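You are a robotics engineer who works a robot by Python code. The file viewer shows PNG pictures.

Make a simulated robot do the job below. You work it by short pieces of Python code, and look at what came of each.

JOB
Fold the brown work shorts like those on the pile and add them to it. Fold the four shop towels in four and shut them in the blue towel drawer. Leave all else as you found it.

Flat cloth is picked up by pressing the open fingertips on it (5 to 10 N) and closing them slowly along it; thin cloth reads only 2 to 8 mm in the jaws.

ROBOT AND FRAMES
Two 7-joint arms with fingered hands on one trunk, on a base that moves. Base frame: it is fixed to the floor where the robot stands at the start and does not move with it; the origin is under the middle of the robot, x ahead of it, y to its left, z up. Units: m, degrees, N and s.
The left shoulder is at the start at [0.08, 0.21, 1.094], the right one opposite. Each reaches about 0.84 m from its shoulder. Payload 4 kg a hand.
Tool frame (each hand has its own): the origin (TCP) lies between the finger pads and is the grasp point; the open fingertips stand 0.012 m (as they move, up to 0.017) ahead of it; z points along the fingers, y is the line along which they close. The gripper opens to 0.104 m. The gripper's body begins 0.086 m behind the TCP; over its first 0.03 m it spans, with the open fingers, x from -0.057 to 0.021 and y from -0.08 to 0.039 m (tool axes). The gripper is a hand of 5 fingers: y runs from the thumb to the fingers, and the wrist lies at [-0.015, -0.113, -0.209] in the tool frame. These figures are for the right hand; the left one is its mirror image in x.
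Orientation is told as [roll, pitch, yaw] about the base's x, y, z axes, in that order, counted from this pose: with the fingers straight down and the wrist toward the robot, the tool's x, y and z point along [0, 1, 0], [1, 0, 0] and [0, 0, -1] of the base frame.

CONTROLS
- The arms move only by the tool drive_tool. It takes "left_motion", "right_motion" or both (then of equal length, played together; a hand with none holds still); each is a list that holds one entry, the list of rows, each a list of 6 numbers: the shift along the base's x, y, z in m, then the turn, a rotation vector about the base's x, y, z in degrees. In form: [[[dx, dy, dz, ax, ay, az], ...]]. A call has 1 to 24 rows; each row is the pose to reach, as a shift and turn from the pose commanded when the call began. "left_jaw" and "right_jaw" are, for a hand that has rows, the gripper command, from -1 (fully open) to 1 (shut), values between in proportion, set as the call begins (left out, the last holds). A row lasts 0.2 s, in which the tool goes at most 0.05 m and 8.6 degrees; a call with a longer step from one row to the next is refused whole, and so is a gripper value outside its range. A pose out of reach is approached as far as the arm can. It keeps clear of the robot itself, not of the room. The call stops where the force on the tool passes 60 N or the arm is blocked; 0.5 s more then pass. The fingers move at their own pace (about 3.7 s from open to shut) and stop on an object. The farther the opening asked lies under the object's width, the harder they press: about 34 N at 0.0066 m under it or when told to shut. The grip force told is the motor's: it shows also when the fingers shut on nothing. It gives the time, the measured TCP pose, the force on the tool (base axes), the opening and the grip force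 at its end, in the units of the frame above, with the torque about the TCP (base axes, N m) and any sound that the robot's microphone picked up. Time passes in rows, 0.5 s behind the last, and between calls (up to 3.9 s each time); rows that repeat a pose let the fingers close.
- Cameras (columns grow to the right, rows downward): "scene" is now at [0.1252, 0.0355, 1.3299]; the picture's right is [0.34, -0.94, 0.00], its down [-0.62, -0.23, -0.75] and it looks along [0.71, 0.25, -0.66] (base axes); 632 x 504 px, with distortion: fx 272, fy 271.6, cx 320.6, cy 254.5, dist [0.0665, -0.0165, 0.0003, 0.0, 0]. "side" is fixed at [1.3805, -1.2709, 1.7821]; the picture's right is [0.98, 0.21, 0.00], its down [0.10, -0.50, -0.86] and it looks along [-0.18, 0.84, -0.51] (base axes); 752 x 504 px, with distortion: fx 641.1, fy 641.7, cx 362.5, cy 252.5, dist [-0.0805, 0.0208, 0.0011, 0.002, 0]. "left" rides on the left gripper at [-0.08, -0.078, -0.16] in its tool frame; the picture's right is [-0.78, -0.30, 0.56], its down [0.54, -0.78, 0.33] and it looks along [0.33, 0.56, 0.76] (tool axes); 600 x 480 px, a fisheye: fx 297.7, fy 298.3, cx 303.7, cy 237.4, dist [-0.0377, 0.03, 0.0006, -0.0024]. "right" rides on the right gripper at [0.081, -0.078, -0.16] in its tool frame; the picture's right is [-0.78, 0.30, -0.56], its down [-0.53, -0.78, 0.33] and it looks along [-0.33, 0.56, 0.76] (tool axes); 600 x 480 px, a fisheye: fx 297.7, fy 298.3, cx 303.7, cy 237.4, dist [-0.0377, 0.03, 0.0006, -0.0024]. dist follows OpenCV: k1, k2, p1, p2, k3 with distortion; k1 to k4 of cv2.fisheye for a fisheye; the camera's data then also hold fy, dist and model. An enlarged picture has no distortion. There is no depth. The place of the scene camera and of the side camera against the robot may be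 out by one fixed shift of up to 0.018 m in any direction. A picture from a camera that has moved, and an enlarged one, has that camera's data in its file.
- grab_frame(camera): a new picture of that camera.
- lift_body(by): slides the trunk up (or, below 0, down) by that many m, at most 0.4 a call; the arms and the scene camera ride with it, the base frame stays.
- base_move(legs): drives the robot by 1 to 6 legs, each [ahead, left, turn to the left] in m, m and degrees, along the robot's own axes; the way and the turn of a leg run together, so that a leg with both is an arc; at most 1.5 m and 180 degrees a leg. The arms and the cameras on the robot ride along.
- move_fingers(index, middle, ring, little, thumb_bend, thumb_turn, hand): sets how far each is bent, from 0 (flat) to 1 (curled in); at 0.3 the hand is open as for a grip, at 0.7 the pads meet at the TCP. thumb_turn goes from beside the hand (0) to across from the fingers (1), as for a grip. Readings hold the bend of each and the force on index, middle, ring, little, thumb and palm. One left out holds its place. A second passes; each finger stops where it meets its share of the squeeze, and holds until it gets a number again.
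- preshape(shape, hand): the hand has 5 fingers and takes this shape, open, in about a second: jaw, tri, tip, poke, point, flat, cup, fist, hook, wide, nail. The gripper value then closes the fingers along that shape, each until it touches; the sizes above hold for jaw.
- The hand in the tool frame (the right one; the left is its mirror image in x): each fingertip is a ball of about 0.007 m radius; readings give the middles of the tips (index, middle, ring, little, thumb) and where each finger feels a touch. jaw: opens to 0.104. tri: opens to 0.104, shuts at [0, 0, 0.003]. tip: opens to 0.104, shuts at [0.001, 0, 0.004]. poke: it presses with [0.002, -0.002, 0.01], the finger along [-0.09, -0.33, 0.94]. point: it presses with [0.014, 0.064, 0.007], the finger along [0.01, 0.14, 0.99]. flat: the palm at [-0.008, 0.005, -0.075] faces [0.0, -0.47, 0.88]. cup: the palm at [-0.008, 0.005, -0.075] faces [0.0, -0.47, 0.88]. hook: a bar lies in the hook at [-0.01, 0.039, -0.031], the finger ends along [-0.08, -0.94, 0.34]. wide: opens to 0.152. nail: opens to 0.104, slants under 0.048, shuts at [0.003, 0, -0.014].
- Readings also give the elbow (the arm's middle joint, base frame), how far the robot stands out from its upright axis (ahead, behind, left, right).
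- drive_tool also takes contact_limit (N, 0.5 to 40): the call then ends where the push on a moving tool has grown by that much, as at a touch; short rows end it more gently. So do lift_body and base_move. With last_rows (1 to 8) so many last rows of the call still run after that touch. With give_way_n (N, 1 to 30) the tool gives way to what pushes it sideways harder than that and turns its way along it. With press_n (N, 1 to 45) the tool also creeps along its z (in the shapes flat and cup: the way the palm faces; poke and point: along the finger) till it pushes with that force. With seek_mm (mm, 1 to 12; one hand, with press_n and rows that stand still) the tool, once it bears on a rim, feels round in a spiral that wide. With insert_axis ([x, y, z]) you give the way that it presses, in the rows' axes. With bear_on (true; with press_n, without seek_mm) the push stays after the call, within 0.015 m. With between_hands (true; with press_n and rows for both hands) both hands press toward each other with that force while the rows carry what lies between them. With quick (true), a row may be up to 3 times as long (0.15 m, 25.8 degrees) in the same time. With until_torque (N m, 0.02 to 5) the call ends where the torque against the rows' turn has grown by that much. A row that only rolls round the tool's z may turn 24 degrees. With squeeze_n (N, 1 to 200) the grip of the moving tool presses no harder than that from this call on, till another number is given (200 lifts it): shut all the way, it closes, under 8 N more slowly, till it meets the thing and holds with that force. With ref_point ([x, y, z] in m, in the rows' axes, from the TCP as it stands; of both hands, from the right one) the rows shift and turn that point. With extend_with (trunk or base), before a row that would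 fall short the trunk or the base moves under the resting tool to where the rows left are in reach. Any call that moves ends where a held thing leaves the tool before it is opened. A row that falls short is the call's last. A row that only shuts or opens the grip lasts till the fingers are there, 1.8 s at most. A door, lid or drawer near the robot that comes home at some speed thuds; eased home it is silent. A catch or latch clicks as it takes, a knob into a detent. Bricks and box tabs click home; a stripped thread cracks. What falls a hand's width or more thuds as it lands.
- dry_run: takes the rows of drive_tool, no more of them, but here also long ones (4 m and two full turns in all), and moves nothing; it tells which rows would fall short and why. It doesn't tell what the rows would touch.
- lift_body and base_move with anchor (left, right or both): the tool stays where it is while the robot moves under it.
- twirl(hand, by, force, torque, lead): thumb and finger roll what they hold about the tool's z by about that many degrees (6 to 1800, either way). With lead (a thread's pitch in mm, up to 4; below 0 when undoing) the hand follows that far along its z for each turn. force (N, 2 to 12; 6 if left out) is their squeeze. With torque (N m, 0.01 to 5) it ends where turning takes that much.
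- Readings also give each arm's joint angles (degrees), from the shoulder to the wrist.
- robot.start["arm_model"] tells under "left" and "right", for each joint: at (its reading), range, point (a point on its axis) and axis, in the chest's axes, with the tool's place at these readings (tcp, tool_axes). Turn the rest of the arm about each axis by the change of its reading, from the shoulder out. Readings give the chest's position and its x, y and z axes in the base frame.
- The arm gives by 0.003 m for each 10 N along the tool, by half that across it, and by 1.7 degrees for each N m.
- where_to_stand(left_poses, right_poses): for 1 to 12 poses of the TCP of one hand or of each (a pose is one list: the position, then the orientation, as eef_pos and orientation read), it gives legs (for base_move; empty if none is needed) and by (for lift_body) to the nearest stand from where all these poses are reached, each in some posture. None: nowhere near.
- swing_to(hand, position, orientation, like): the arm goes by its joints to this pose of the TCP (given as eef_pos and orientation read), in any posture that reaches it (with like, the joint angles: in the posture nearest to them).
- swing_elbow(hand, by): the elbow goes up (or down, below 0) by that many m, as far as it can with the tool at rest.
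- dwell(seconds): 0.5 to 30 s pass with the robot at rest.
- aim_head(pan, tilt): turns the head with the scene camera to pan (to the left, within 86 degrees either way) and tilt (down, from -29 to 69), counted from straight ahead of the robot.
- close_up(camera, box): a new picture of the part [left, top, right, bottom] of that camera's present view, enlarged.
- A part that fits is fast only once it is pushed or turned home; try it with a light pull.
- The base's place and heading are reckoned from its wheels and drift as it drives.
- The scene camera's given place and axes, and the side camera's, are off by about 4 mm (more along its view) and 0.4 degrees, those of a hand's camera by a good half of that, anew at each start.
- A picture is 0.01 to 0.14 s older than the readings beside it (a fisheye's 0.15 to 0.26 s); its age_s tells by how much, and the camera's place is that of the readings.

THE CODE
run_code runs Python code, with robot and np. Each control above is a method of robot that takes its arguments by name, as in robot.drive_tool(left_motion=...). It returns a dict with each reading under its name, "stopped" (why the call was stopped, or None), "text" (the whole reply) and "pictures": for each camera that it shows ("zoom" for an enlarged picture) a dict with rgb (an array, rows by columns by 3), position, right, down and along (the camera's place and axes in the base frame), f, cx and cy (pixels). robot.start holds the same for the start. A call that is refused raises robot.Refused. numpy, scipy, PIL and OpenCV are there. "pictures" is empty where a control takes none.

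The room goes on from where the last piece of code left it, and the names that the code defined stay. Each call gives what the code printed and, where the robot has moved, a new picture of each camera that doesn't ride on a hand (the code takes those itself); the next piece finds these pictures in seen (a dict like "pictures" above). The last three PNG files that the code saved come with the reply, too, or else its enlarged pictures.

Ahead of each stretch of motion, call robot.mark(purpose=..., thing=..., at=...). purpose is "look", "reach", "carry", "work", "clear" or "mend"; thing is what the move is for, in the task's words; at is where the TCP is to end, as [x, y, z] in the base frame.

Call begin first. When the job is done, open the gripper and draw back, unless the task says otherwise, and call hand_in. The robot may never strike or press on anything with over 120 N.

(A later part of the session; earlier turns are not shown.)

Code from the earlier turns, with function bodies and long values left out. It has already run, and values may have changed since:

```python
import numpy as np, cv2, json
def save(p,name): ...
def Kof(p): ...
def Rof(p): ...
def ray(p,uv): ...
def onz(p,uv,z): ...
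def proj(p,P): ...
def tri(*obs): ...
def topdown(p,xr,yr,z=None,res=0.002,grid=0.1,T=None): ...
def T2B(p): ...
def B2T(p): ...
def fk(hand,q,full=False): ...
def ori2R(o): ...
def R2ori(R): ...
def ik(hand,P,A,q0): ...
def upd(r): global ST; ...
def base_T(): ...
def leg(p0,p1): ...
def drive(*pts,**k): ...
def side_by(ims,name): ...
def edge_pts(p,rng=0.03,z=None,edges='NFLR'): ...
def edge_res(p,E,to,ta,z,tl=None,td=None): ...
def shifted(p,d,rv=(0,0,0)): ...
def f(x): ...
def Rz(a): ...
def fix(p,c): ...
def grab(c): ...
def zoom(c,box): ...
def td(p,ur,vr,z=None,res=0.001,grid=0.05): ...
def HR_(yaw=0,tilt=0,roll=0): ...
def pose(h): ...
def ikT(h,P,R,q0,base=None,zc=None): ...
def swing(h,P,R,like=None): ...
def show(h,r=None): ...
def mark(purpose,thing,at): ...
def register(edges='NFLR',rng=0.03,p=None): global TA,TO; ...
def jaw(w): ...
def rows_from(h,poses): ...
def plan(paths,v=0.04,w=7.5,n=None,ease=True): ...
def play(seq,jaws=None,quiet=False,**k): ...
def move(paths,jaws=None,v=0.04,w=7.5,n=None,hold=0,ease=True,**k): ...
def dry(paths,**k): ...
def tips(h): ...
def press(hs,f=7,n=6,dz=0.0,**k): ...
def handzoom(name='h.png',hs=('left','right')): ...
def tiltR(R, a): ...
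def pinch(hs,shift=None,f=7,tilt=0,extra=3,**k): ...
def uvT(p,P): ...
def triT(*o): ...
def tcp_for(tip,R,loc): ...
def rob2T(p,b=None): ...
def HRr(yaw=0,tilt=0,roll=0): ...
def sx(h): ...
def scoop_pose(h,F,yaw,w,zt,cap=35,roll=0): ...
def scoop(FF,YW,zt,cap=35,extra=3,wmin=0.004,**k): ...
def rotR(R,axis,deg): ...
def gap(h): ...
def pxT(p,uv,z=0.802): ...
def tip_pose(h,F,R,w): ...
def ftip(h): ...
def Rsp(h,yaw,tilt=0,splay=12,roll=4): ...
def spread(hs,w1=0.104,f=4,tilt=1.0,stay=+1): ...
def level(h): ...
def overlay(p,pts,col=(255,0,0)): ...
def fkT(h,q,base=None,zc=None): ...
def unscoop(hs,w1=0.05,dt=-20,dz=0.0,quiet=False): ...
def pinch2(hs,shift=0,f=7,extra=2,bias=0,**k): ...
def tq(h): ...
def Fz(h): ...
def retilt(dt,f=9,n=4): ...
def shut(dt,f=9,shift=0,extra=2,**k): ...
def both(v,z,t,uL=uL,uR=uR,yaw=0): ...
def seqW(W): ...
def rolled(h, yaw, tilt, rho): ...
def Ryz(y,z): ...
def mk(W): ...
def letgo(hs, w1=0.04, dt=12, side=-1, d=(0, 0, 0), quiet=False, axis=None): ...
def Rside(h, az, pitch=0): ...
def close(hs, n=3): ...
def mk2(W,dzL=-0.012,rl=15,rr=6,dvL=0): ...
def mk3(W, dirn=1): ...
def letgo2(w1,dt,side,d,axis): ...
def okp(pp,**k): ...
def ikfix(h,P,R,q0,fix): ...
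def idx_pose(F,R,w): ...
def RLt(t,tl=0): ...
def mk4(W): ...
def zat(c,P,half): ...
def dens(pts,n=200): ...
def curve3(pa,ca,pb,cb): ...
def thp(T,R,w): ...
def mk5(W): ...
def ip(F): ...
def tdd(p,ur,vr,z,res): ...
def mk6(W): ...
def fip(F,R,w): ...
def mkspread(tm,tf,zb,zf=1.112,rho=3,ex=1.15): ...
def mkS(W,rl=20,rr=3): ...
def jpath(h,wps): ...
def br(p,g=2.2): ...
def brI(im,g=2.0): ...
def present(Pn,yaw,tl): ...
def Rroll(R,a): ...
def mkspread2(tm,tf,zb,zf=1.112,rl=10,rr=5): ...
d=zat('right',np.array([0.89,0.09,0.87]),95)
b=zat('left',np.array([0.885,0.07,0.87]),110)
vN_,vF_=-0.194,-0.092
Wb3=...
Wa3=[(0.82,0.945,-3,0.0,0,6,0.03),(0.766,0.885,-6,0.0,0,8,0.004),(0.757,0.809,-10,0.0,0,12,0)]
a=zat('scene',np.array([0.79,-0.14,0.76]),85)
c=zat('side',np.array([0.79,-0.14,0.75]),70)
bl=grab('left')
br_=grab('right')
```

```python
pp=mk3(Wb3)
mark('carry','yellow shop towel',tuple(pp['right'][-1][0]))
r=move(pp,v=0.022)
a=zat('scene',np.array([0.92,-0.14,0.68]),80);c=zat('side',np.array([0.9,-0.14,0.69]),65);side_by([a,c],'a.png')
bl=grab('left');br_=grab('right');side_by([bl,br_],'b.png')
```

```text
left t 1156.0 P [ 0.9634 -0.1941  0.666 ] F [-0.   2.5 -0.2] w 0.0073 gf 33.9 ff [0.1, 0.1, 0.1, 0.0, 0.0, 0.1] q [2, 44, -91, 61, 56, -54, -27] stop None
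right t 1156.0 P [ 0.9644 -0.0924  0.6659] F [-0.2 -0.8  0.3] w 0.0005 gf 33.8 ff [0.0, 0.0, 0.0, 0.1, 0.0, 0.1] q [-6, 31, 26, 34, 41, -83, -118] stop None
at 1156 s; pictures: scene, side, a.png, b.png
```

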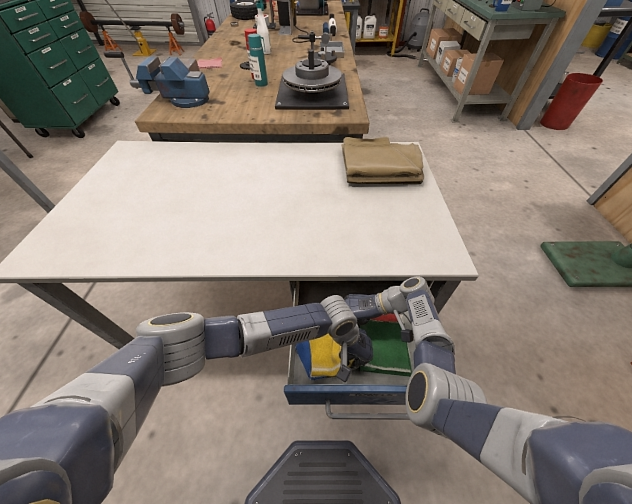

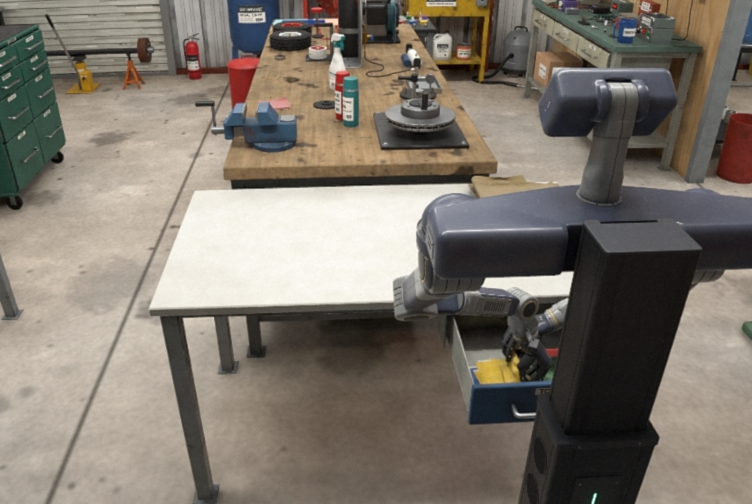

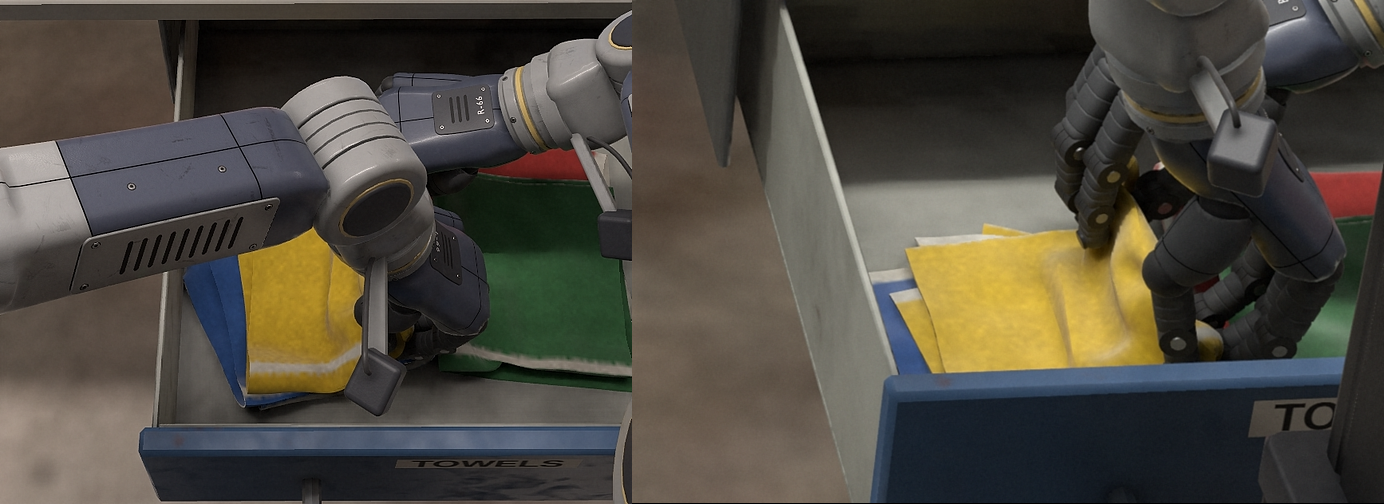

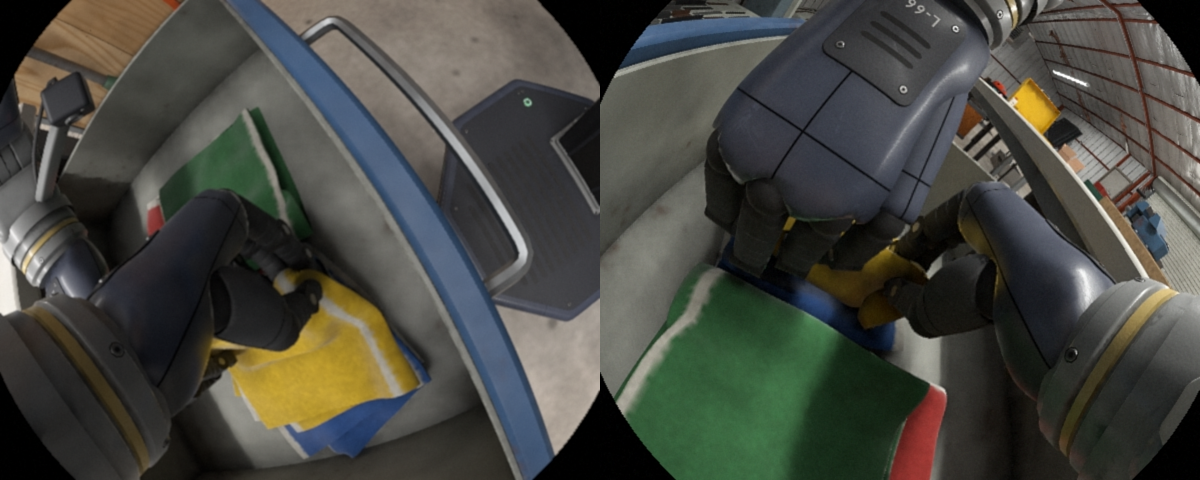

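```python
Pc=np.array([0.87,-0.095,0.645])
b=zat('left',Pc+[0,-0.02,0],70);c=zat('side',Pc,30);side_by([b,c],'a.png')
side_by([td(b,(0.81,0.97),(-0.24,-0.04),z=0.643,res=0.0004,grid=0.02),td(c,(0.81,0.97),(-0.24,-0.04),z=0.643,res=0.0004,grid=0.02)],'b.png')
```

```text
at 1156 s; pictures: a.png, b.png
```

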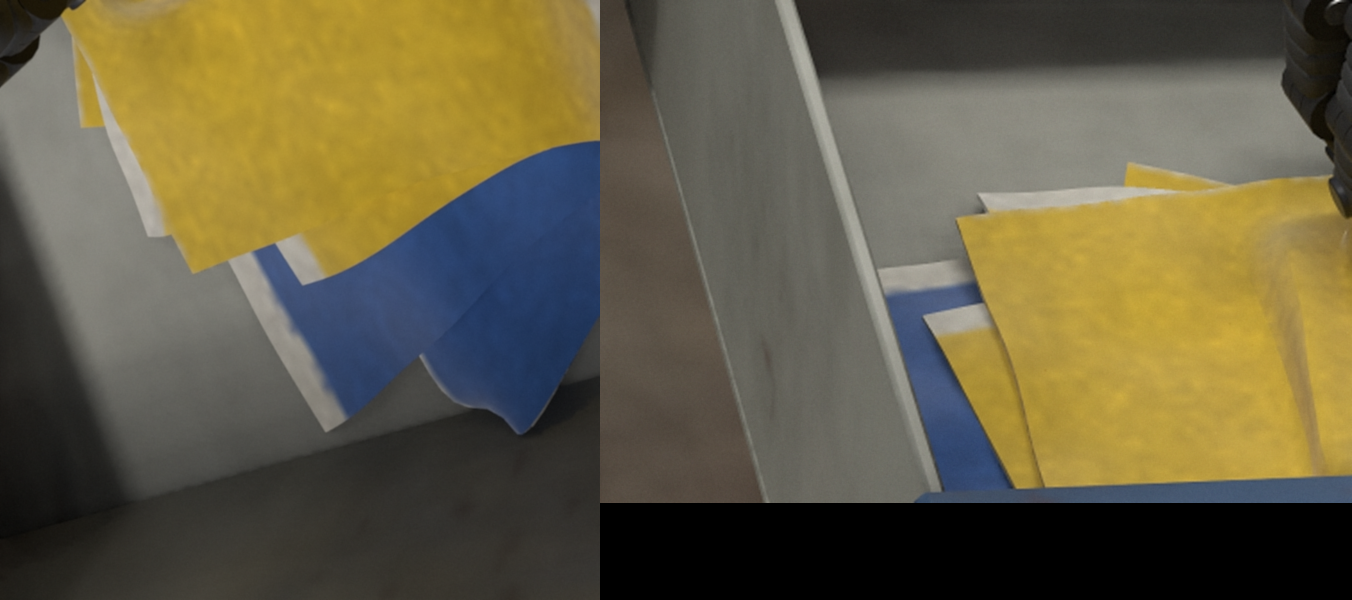

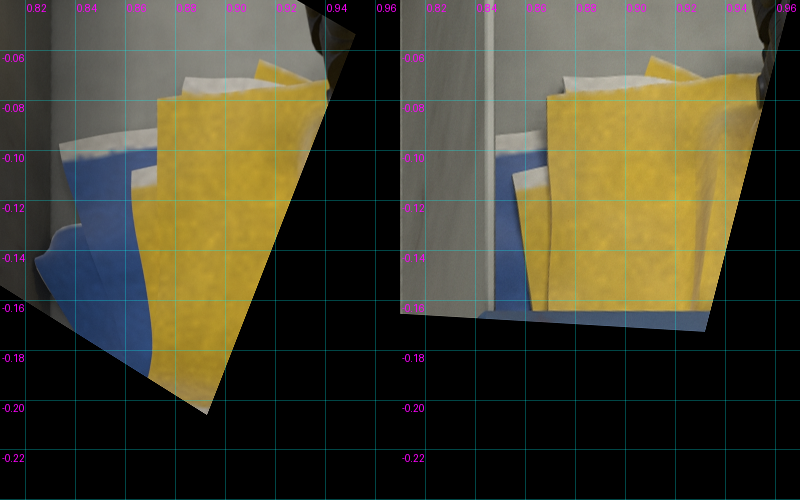

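```python
d=zat('right',pose('right')[0],75);c=zat('side',np.array([0.95,-0.1,0.665]),28);side_by([br(d,1.8),br(c,1.4)],'a.png')
b=zat('left',np.array([0.93,-0.15,0.66]),150);br(b,1.3).save('b.png');print(gap('left'),gap('right'),tips('right'))
```

```text
(0.0142, 0.0117) (0.011, 0.0084) [[ 0.9513 -0.1012  0.6633]
 [ 0.9543 -0.0869  0.6638]
 [ 0.9644 -0.0644  0.6657]
 [ 0.967  -0.0494  0.6779]
 [ 0.9642 -0.0952  0.6666]]
at 1156 s; pictures: a.png, b.png
```

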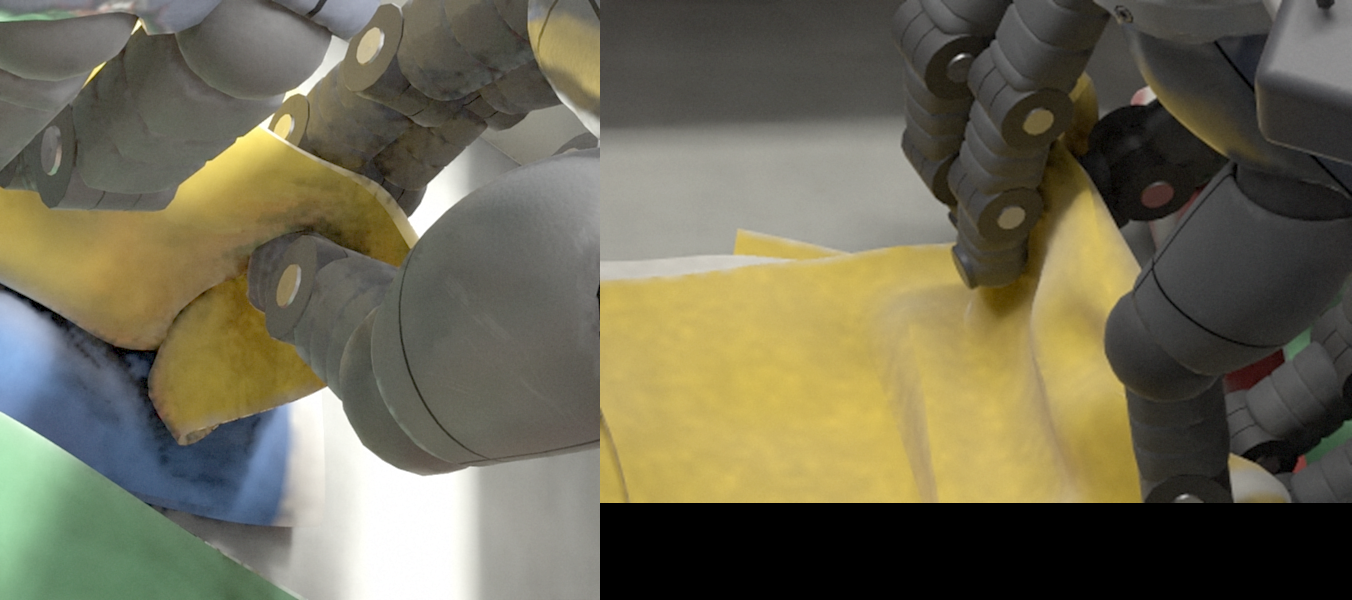

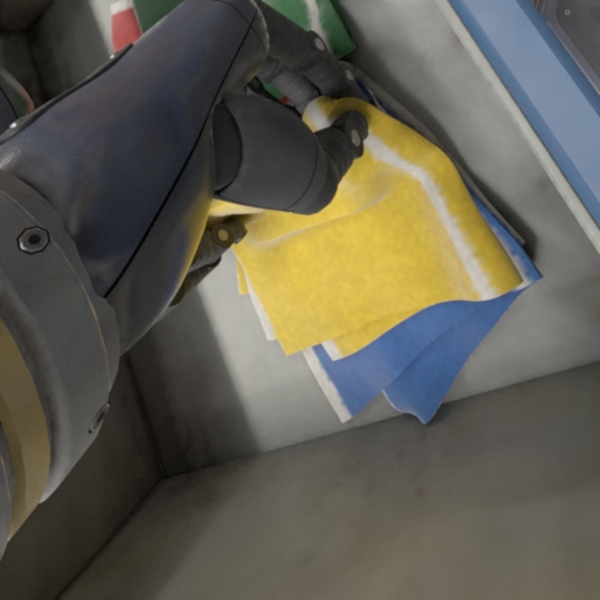

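```python
Wl=[(0.948,0.70,-14,0,0,14,0),(0.92,0.765,-6,0,0,7,0),(0.905,0.86,0,0,0,2,0)]
pp=mk3(Wl);o=okp(pp);print(o)
if o[0]:
    mark('mend','yellow shop towel',tuple(pp['right'][-1][0]))
    r=move(pp,v=0.022)
    C=np.array([0.905,-0.13,0.79])
    a=zat('scene',C,70);c=zat('side',C,55);side_by([a,c],'a.png')
    b=zat('left',C,130);d=zat('right',C+[0,0.03,0],120);side_by([b,br(d,1.5)],'b.png')
```

```text
(True, 'every row is in reach')
left t 1158.7 P [ 0.9051 -0.194   0.8607] F [-1.   3.2 -1.3] w 0.007 gf 34.4 ff [0.0, 0.0, 0.0, 0.1, 0.2, 0.1] q [38, 50, -89, 100, 70, -66, -34] stop None
right t 1158.7 P [ 0.9043 -0.0917  0.86  ] F [ 0.4 -4.1  0.3] w 0.0005 gf 33.4 ff [0.0, 0.1, 0.0, 0.1, 0.1, 0.0] q [-23, 33, 17, 78, 30, -101, -75] stop None
at 1159 s; pictures: scene, side, a.png, b.png
```

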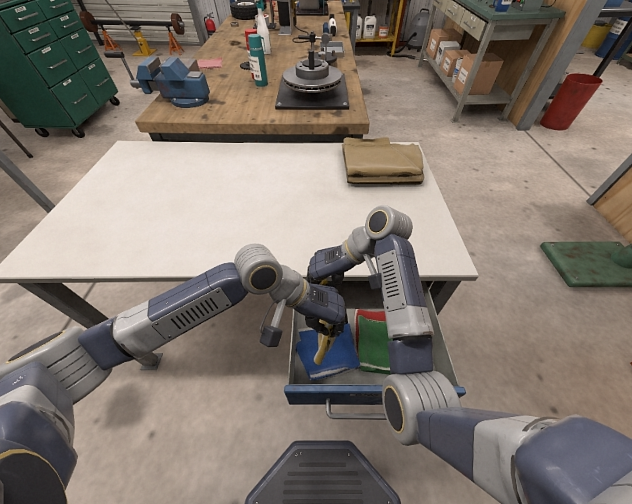

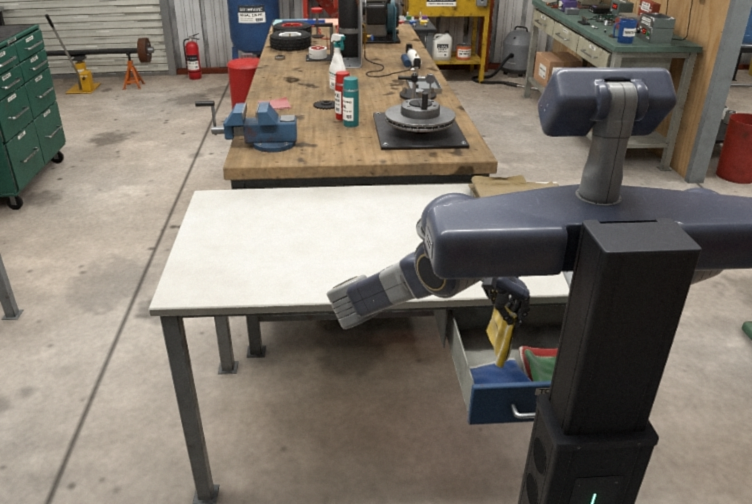

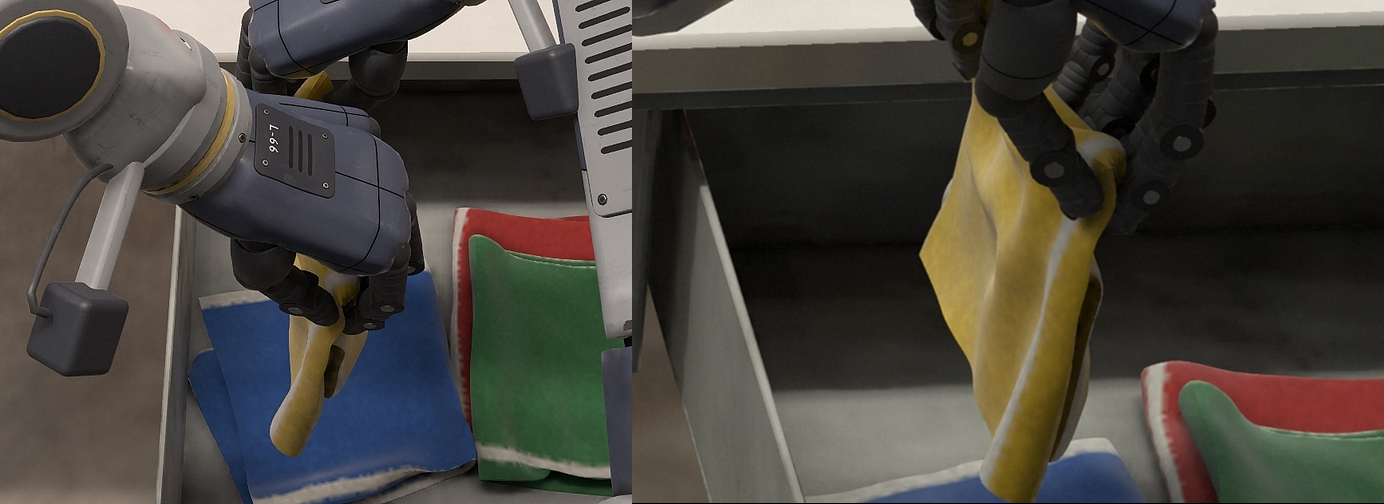

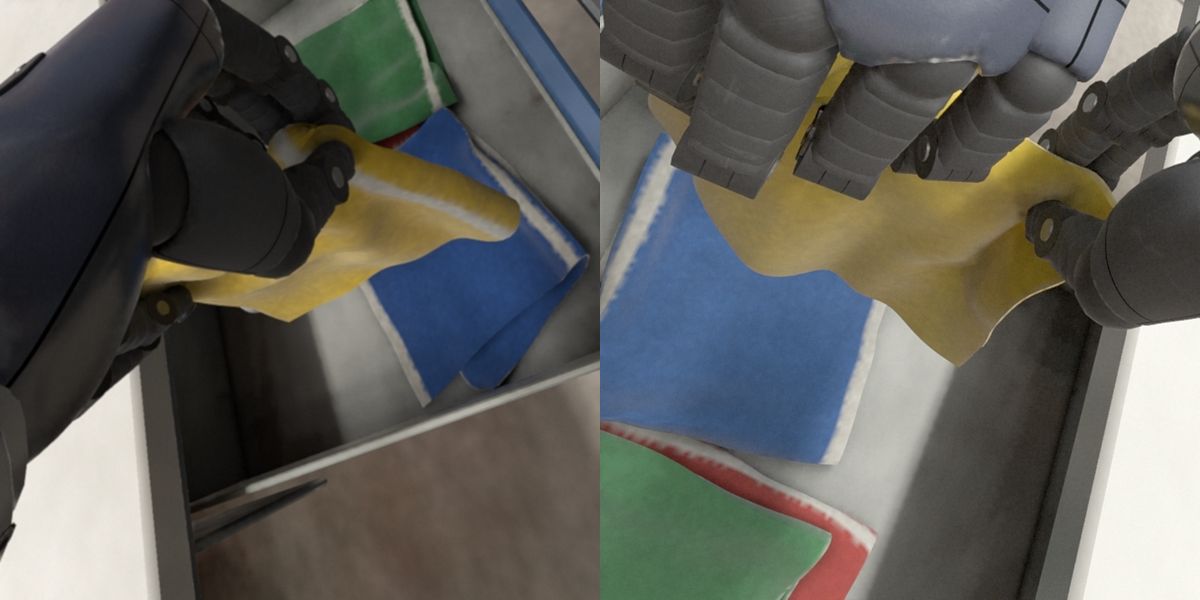

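```python
import inspect
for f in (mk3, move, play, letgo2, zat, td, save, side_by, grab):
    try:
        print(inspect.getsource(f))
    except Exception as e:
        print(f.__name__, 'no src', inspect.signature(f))
print(Wa3, Wb3)
show()
```

```text
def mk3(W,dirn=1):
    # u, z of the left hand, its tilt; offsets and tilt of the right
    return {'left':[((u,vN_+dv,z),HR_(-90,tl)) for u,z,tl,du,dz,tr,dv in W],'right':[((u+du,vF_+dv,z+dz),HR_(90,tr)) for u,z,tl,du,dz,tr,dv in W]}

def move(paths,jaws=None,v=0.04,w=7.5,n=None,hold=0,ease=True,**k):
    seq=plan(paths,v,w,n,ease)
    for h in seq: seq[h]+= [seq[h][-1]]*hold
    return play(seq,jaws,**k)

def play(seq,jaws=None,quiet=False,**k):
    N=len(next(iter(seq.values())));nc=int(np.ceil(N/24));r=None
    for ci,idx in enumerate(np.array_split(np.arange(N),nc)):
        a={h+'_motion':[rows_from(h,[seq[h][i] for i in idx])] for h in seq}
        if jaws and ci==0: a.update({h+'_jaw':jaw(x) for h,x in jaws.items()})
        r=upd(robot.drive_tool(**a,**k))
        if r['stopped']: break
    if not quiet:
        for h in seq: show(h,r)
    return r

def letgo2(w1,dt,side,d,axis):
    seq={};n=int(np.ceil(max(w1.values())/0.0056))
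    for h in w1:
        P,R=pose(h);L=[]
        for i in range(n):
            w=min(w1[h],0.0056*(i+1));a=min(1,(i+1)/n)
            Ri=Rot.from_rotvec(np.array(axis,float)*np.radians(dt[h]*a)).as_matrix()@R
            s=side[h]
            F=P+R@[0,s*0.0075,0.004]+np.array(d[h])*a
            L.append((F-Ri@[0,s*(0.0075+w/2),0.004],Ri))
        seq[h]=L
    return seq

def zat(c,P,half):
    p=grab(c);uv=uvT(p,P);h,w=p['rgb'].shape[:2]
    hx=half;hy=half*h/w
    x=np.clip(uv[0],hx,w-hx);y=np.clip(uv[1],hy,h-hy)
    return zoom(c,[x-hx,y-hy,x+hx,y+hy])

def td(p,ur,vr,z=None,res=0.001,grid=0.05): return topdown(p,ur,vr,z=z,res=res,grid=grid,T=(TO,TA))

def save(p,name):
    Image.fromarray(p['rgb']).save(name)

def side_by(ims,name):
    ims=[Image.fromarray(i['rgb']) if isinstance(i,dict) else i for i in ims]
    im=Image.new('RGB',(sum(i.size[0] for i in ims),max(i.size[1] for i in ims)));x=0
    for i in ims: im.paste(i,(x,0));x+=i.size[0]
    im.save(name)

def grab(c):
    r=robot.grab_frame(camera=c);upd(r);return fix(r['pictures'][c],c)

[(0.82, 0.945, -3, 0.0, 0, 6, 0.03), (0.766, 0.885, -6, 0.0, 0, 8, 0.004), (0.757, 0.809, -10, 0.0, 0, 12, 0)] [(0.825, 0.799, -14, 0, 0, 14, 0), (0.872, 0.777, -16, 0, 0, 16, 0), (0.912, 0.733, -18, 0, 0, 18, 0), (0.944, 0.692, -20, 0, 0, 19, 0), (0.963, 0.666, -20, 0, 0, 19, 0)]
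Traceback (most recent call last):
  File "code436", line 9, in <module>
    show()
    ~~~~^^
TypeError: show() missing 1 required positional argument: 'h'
at 1159 s; pictures: none, as the robot has not moved
```

```python
show('left');show('right')
pl=grab('left');pr=grab('right');ps=grab('scene')
side_by([br(pl,1.0) if False else pl,pr],'a.png')
z1=zat('side',(0.905,-0.14,0.79),70)
z2=zat('scene',(0.905,-0.14,0.79),130)
save(z1,'b.png');save(z2,'c.png')
```

```text
left t 1158.7 P [ 0.9051 -0.194   0.8607] F [-1.   3.2 -1.3] w 0.007 gf 34.4 ff [0.0, 0.0, 0.0, 0.1, 0.2, 0.1] q [38, 50, -89, 100, 70, -66, -34] stop None
right t 1158.7 P [ 0.9043 -0.0917  0.86  ] F [ 0.4 -4.1  0.3] w 0.0005 gf 33.4 ff [0.0, 0.1, 0.0, 0.1, 0.1, 0.0] q [-23, 33, 17, 78, 30, -101, -75] stop None
at 1159 s; pictures: a.png, b.png, c.png
```

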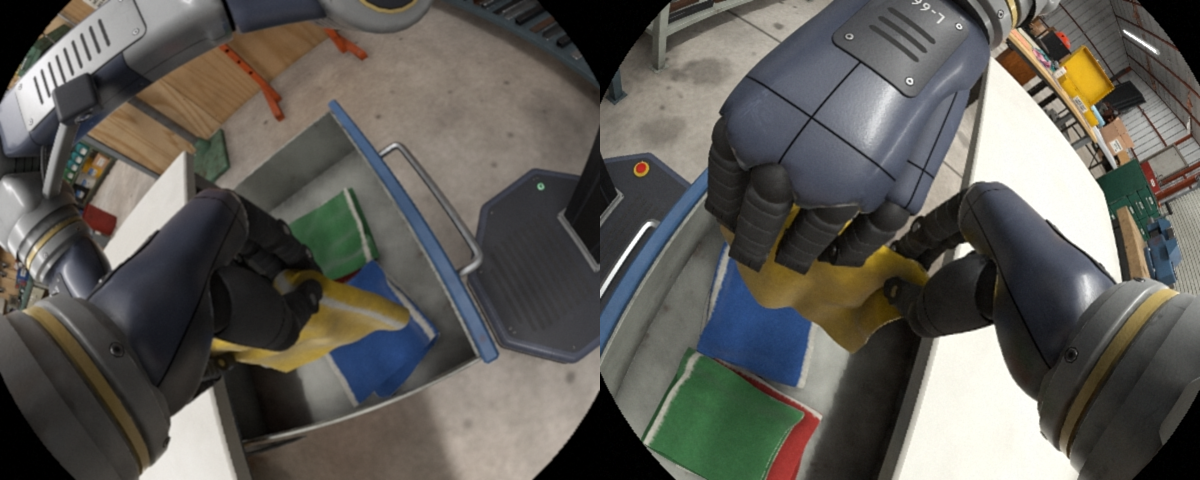

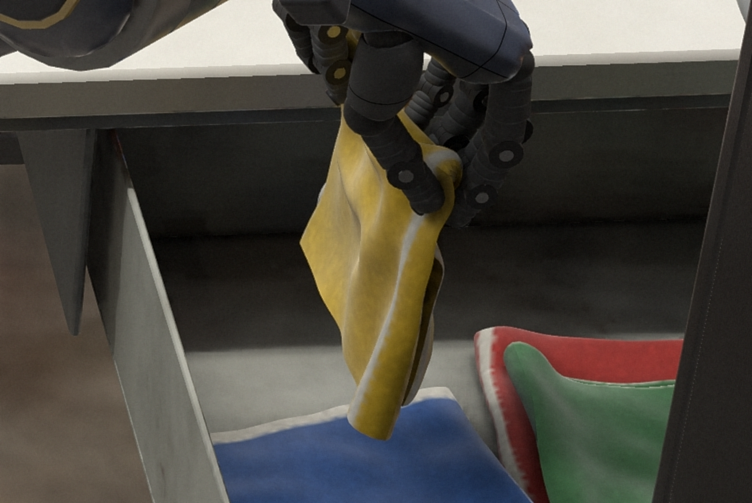

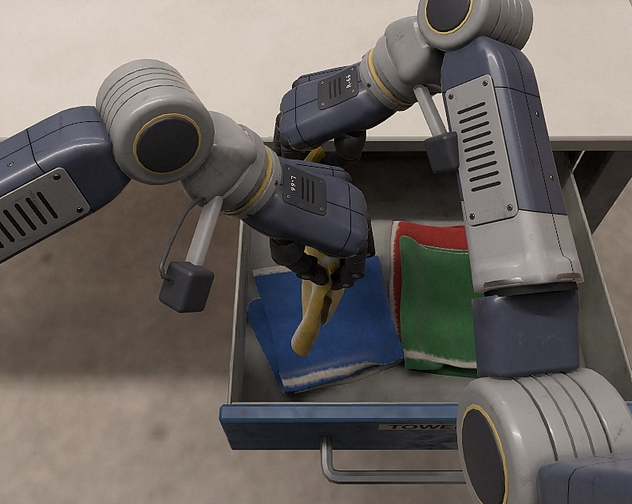

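```python
mark('mend','yellow shop towel',(0.757,-0.14,0.809))
Wa4=[(0.868,0.892,-2,0,0,4,0),(0.81,0.897,-4,0,0,6,0),(0.766,0.875,-7,0,0,9,0),(0.757,0.809,-10,0,0,12,0)]
r=move(mk3(Wa4),v=0.028)
pl=grab('left');pr=grab('right')
side_by([pl,pr],'a.png')
z1=zat('side',(0.78,-0.14,0.75),70)
z2=zat('scene',(0.78,-0.14,0.75),130)
save(z1,'b.png');save(z2,'c.png')
```

```text
left t 1161.8 P [ 0.7555 -0.1944  0.8079] F [ 0.1  3.3 -1. ] w 0.007 gf 33.8 ff [0.1, 0.0, 0.0, 0.1, 0.0, 0.1] q [62, 51, -100, 100, 72, -71, -52] stop None
right t 1161.8 P [ 0.7568 -0.0919  0.8082] F [-1.7 -3.7  0.3] w 0.0005 gf 33.8 ff [0.0, 0.1, 0.0, 0.1, 0.1, 0.1] q [-36, 36, 18, 58, 36, -77, -75] stop None
at 1162 s; pictures: scene, side, a.png, b.png, c.png
```

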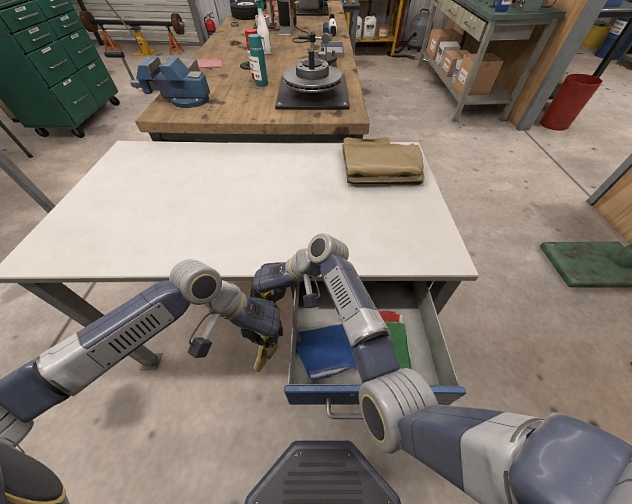

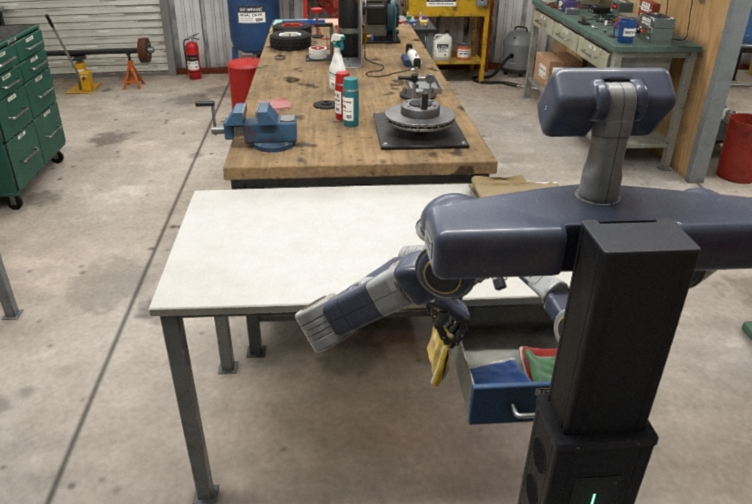

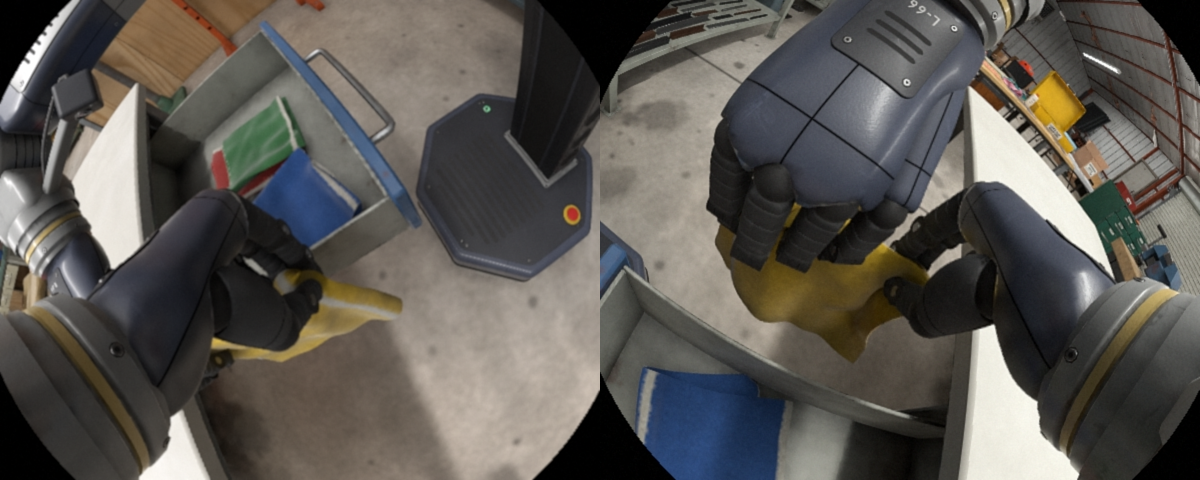

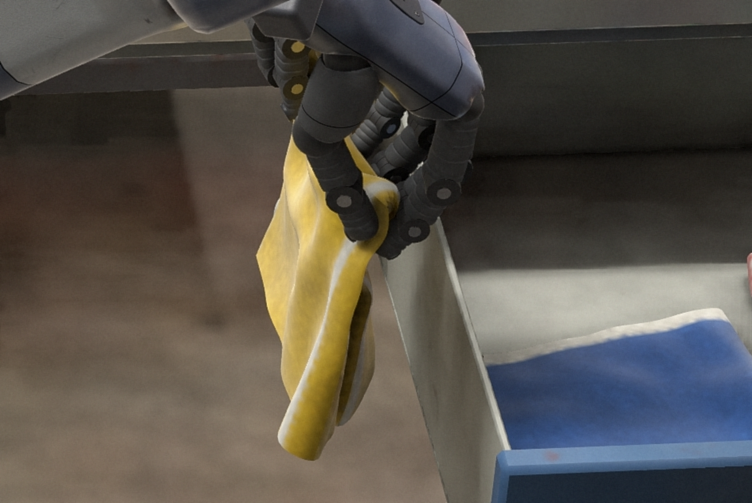

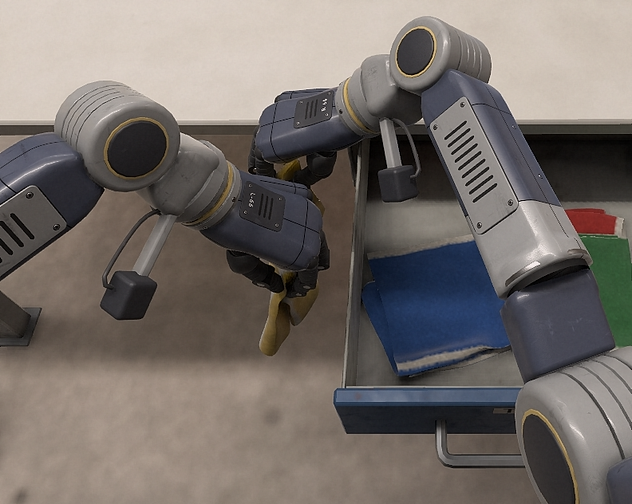

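```python
mark('carry','yellow shop towel',(0.963,-0.14,0.666))
r=move(mk3(Wb3),v=0.022)
pl=grab('left');pr=grab('right')
side_by([pl,pr],'a.png')
z1=zat('side',(0.89,-0.13,0.65),60)
z2=zat('left',(0.87,-0.11,0.645),90)
save(z1,'b.png');save(z2,'c.png')
```

```text
left t 1165.6 P [ 0.9651 -0.1937  0.6665] F [-1.1  2.7  0.9] w 0.007 gf 34.4 ff [0.0, 0.1, 0.1, 0.0, 0.0, 0.0] q [2, 43, -88, 60, 55, -55, -28] stop None
right t 1165.6 P [ 0.9636 -0.0924  0.6669] F [-0.9 -3.4  0.1] w 0.0005 gf 34.0 ff [0.0, 0.0, 0.0, 0.1, 0.1, 0.0] q [-6, 31, 25, 34, 42, -82, -117] stop None
at 1166 s; pictures: scene, side, a.png, b.png, c.png
```

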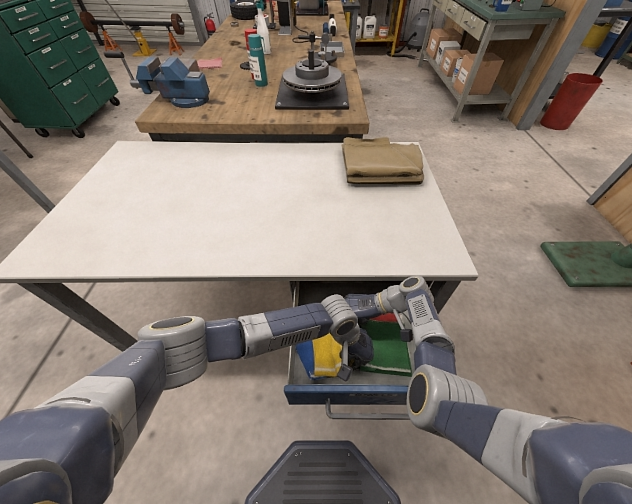

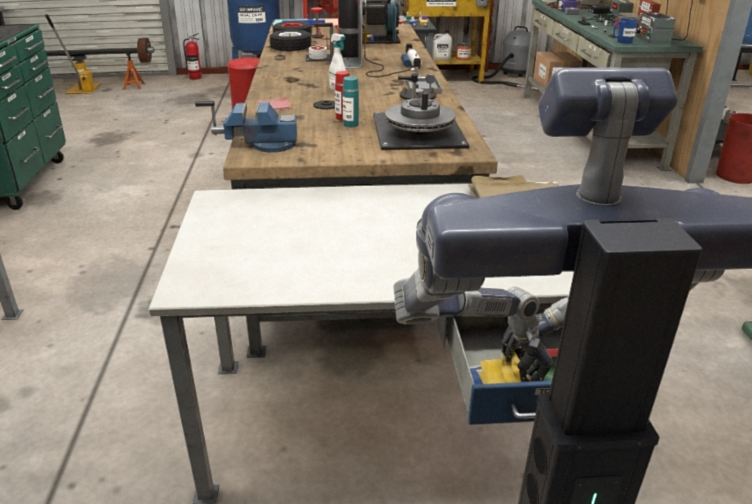

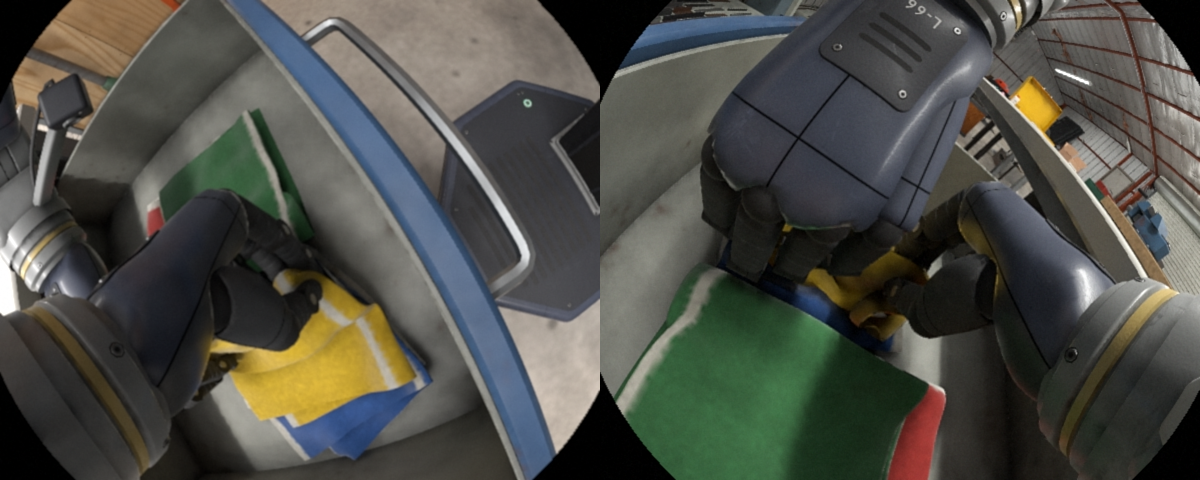

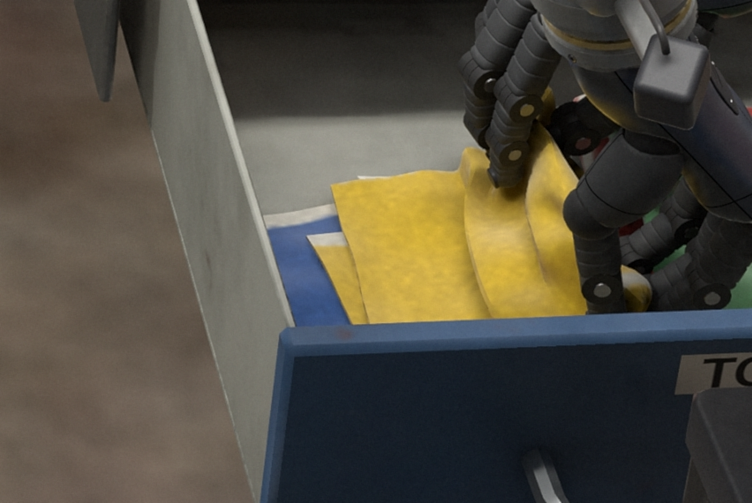

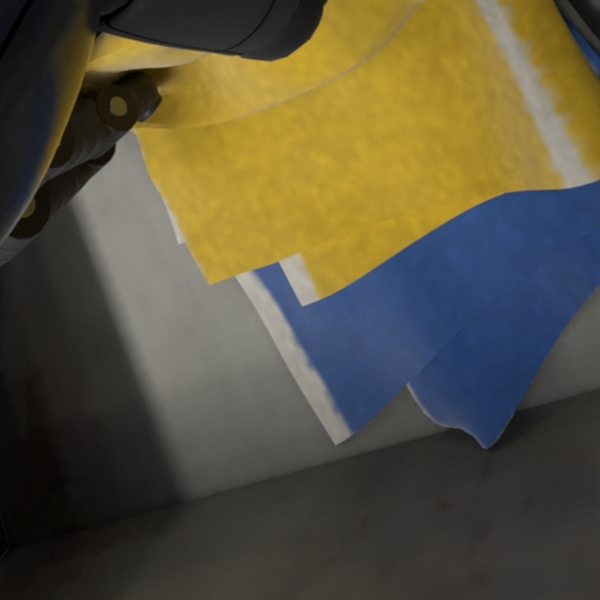

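```python
z3=zat('right',(0.95,-0.09,0.65),70)
a=td(z2,(0.82,0.98),(-0.20,-0.04),z=0.645,res=0.0003,grid=0.02)
b=td(z1,(0.82,0.98),(-0.20,-0.04),z=0.645,res=0.0003,grid=0.02)
side_by([a,b],'a.png')
save(br(z3,1.5) if isinstance(br(z3,1.5),dict) else z3,'b.png')
z4=zat('scene',(0.9,-0.16,0.65),60)
save(z4,'c.png')
```

```text
at 1166 s; pictures: a.png, b.png, c.png
```

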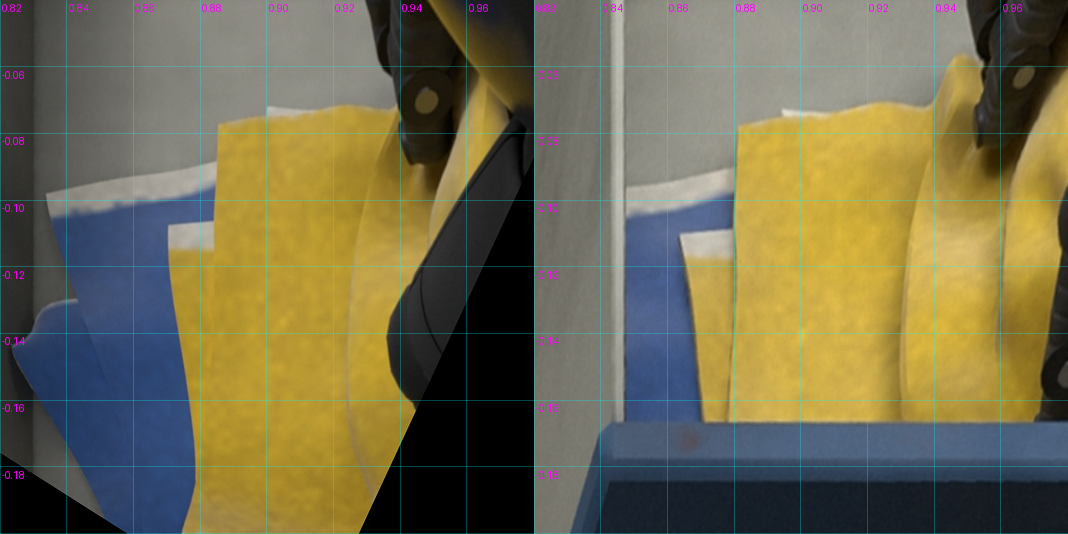

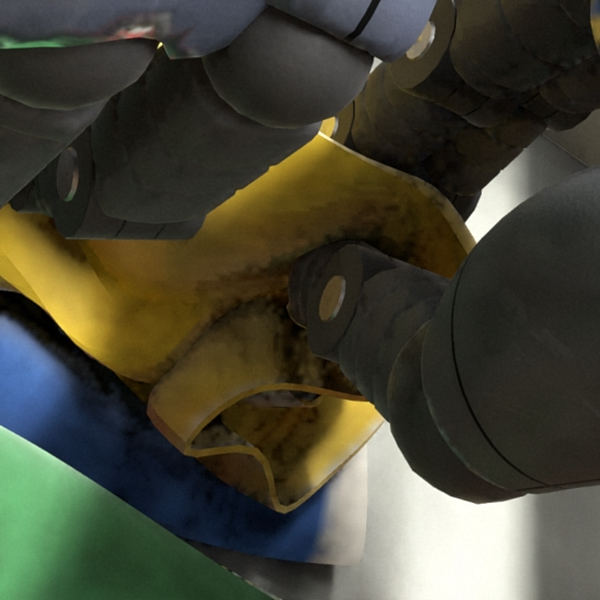

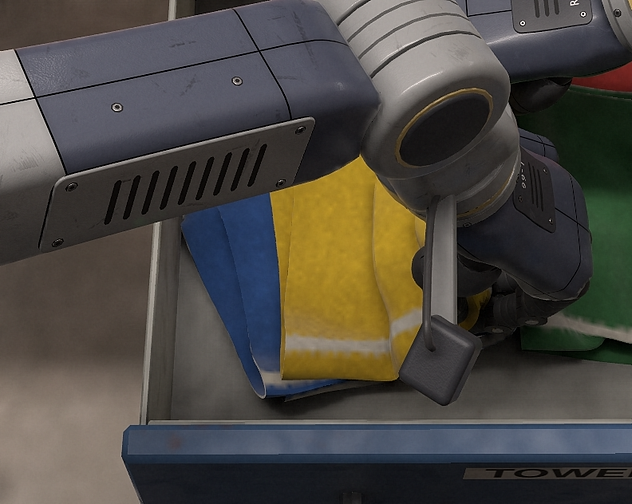

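```python
mark('work','yellow shop towel',(0.995,-0.14,0.684))
r=move(mk3([(0.978,0.679,-21,0,0,20,0),(0.995,0.684,-23,0,0,22,0)]),v=0.01)
pl=grab('left');pr=grab('right')
z1=zat('side',(0.91,-0.13,0.65),60)
z2=zat('left',(0.89,-0.11,0.645),90)
z3=zat('right',(0.97,-0.09,0.66),80)
a=td(z2,(0.84,1.0),(-0.20,-0.04),z=0.645,res=0.0003,grid=0.02)
b=td(z1,(0.84,1.0),(-0.20,-0.04),z=0.645,res=0.0003,grid=0.02)
side_by([a,b],'a.png')
side_by([pl,z3],'b.png')
save(z1,'c.png')
```

```text
left t 1167.2 P [ 0.9952 -0.1936  0.6846] F [-0.   1.9 -0.4] w 0.007 gf 33.9 ff [0.0, 0.0, 0.0, 0.0, 0.0, 0.0] q [-7, 47, -85, 57, 55, -58, -23] stop None
right t 1167.2 P [ 0.9953 -0.0917  0.6839] F [-1.4 -2.5 -0.8] w 0.0005 gf 34.1 ff [0.0, 0.0, 0.1, 0.0, 0.1, 0.1] q [0, 32, 25, 34, 42, -89, -120] stop None
at 1167 s; pictures: scene, side, a.png, b.png, c.png
```

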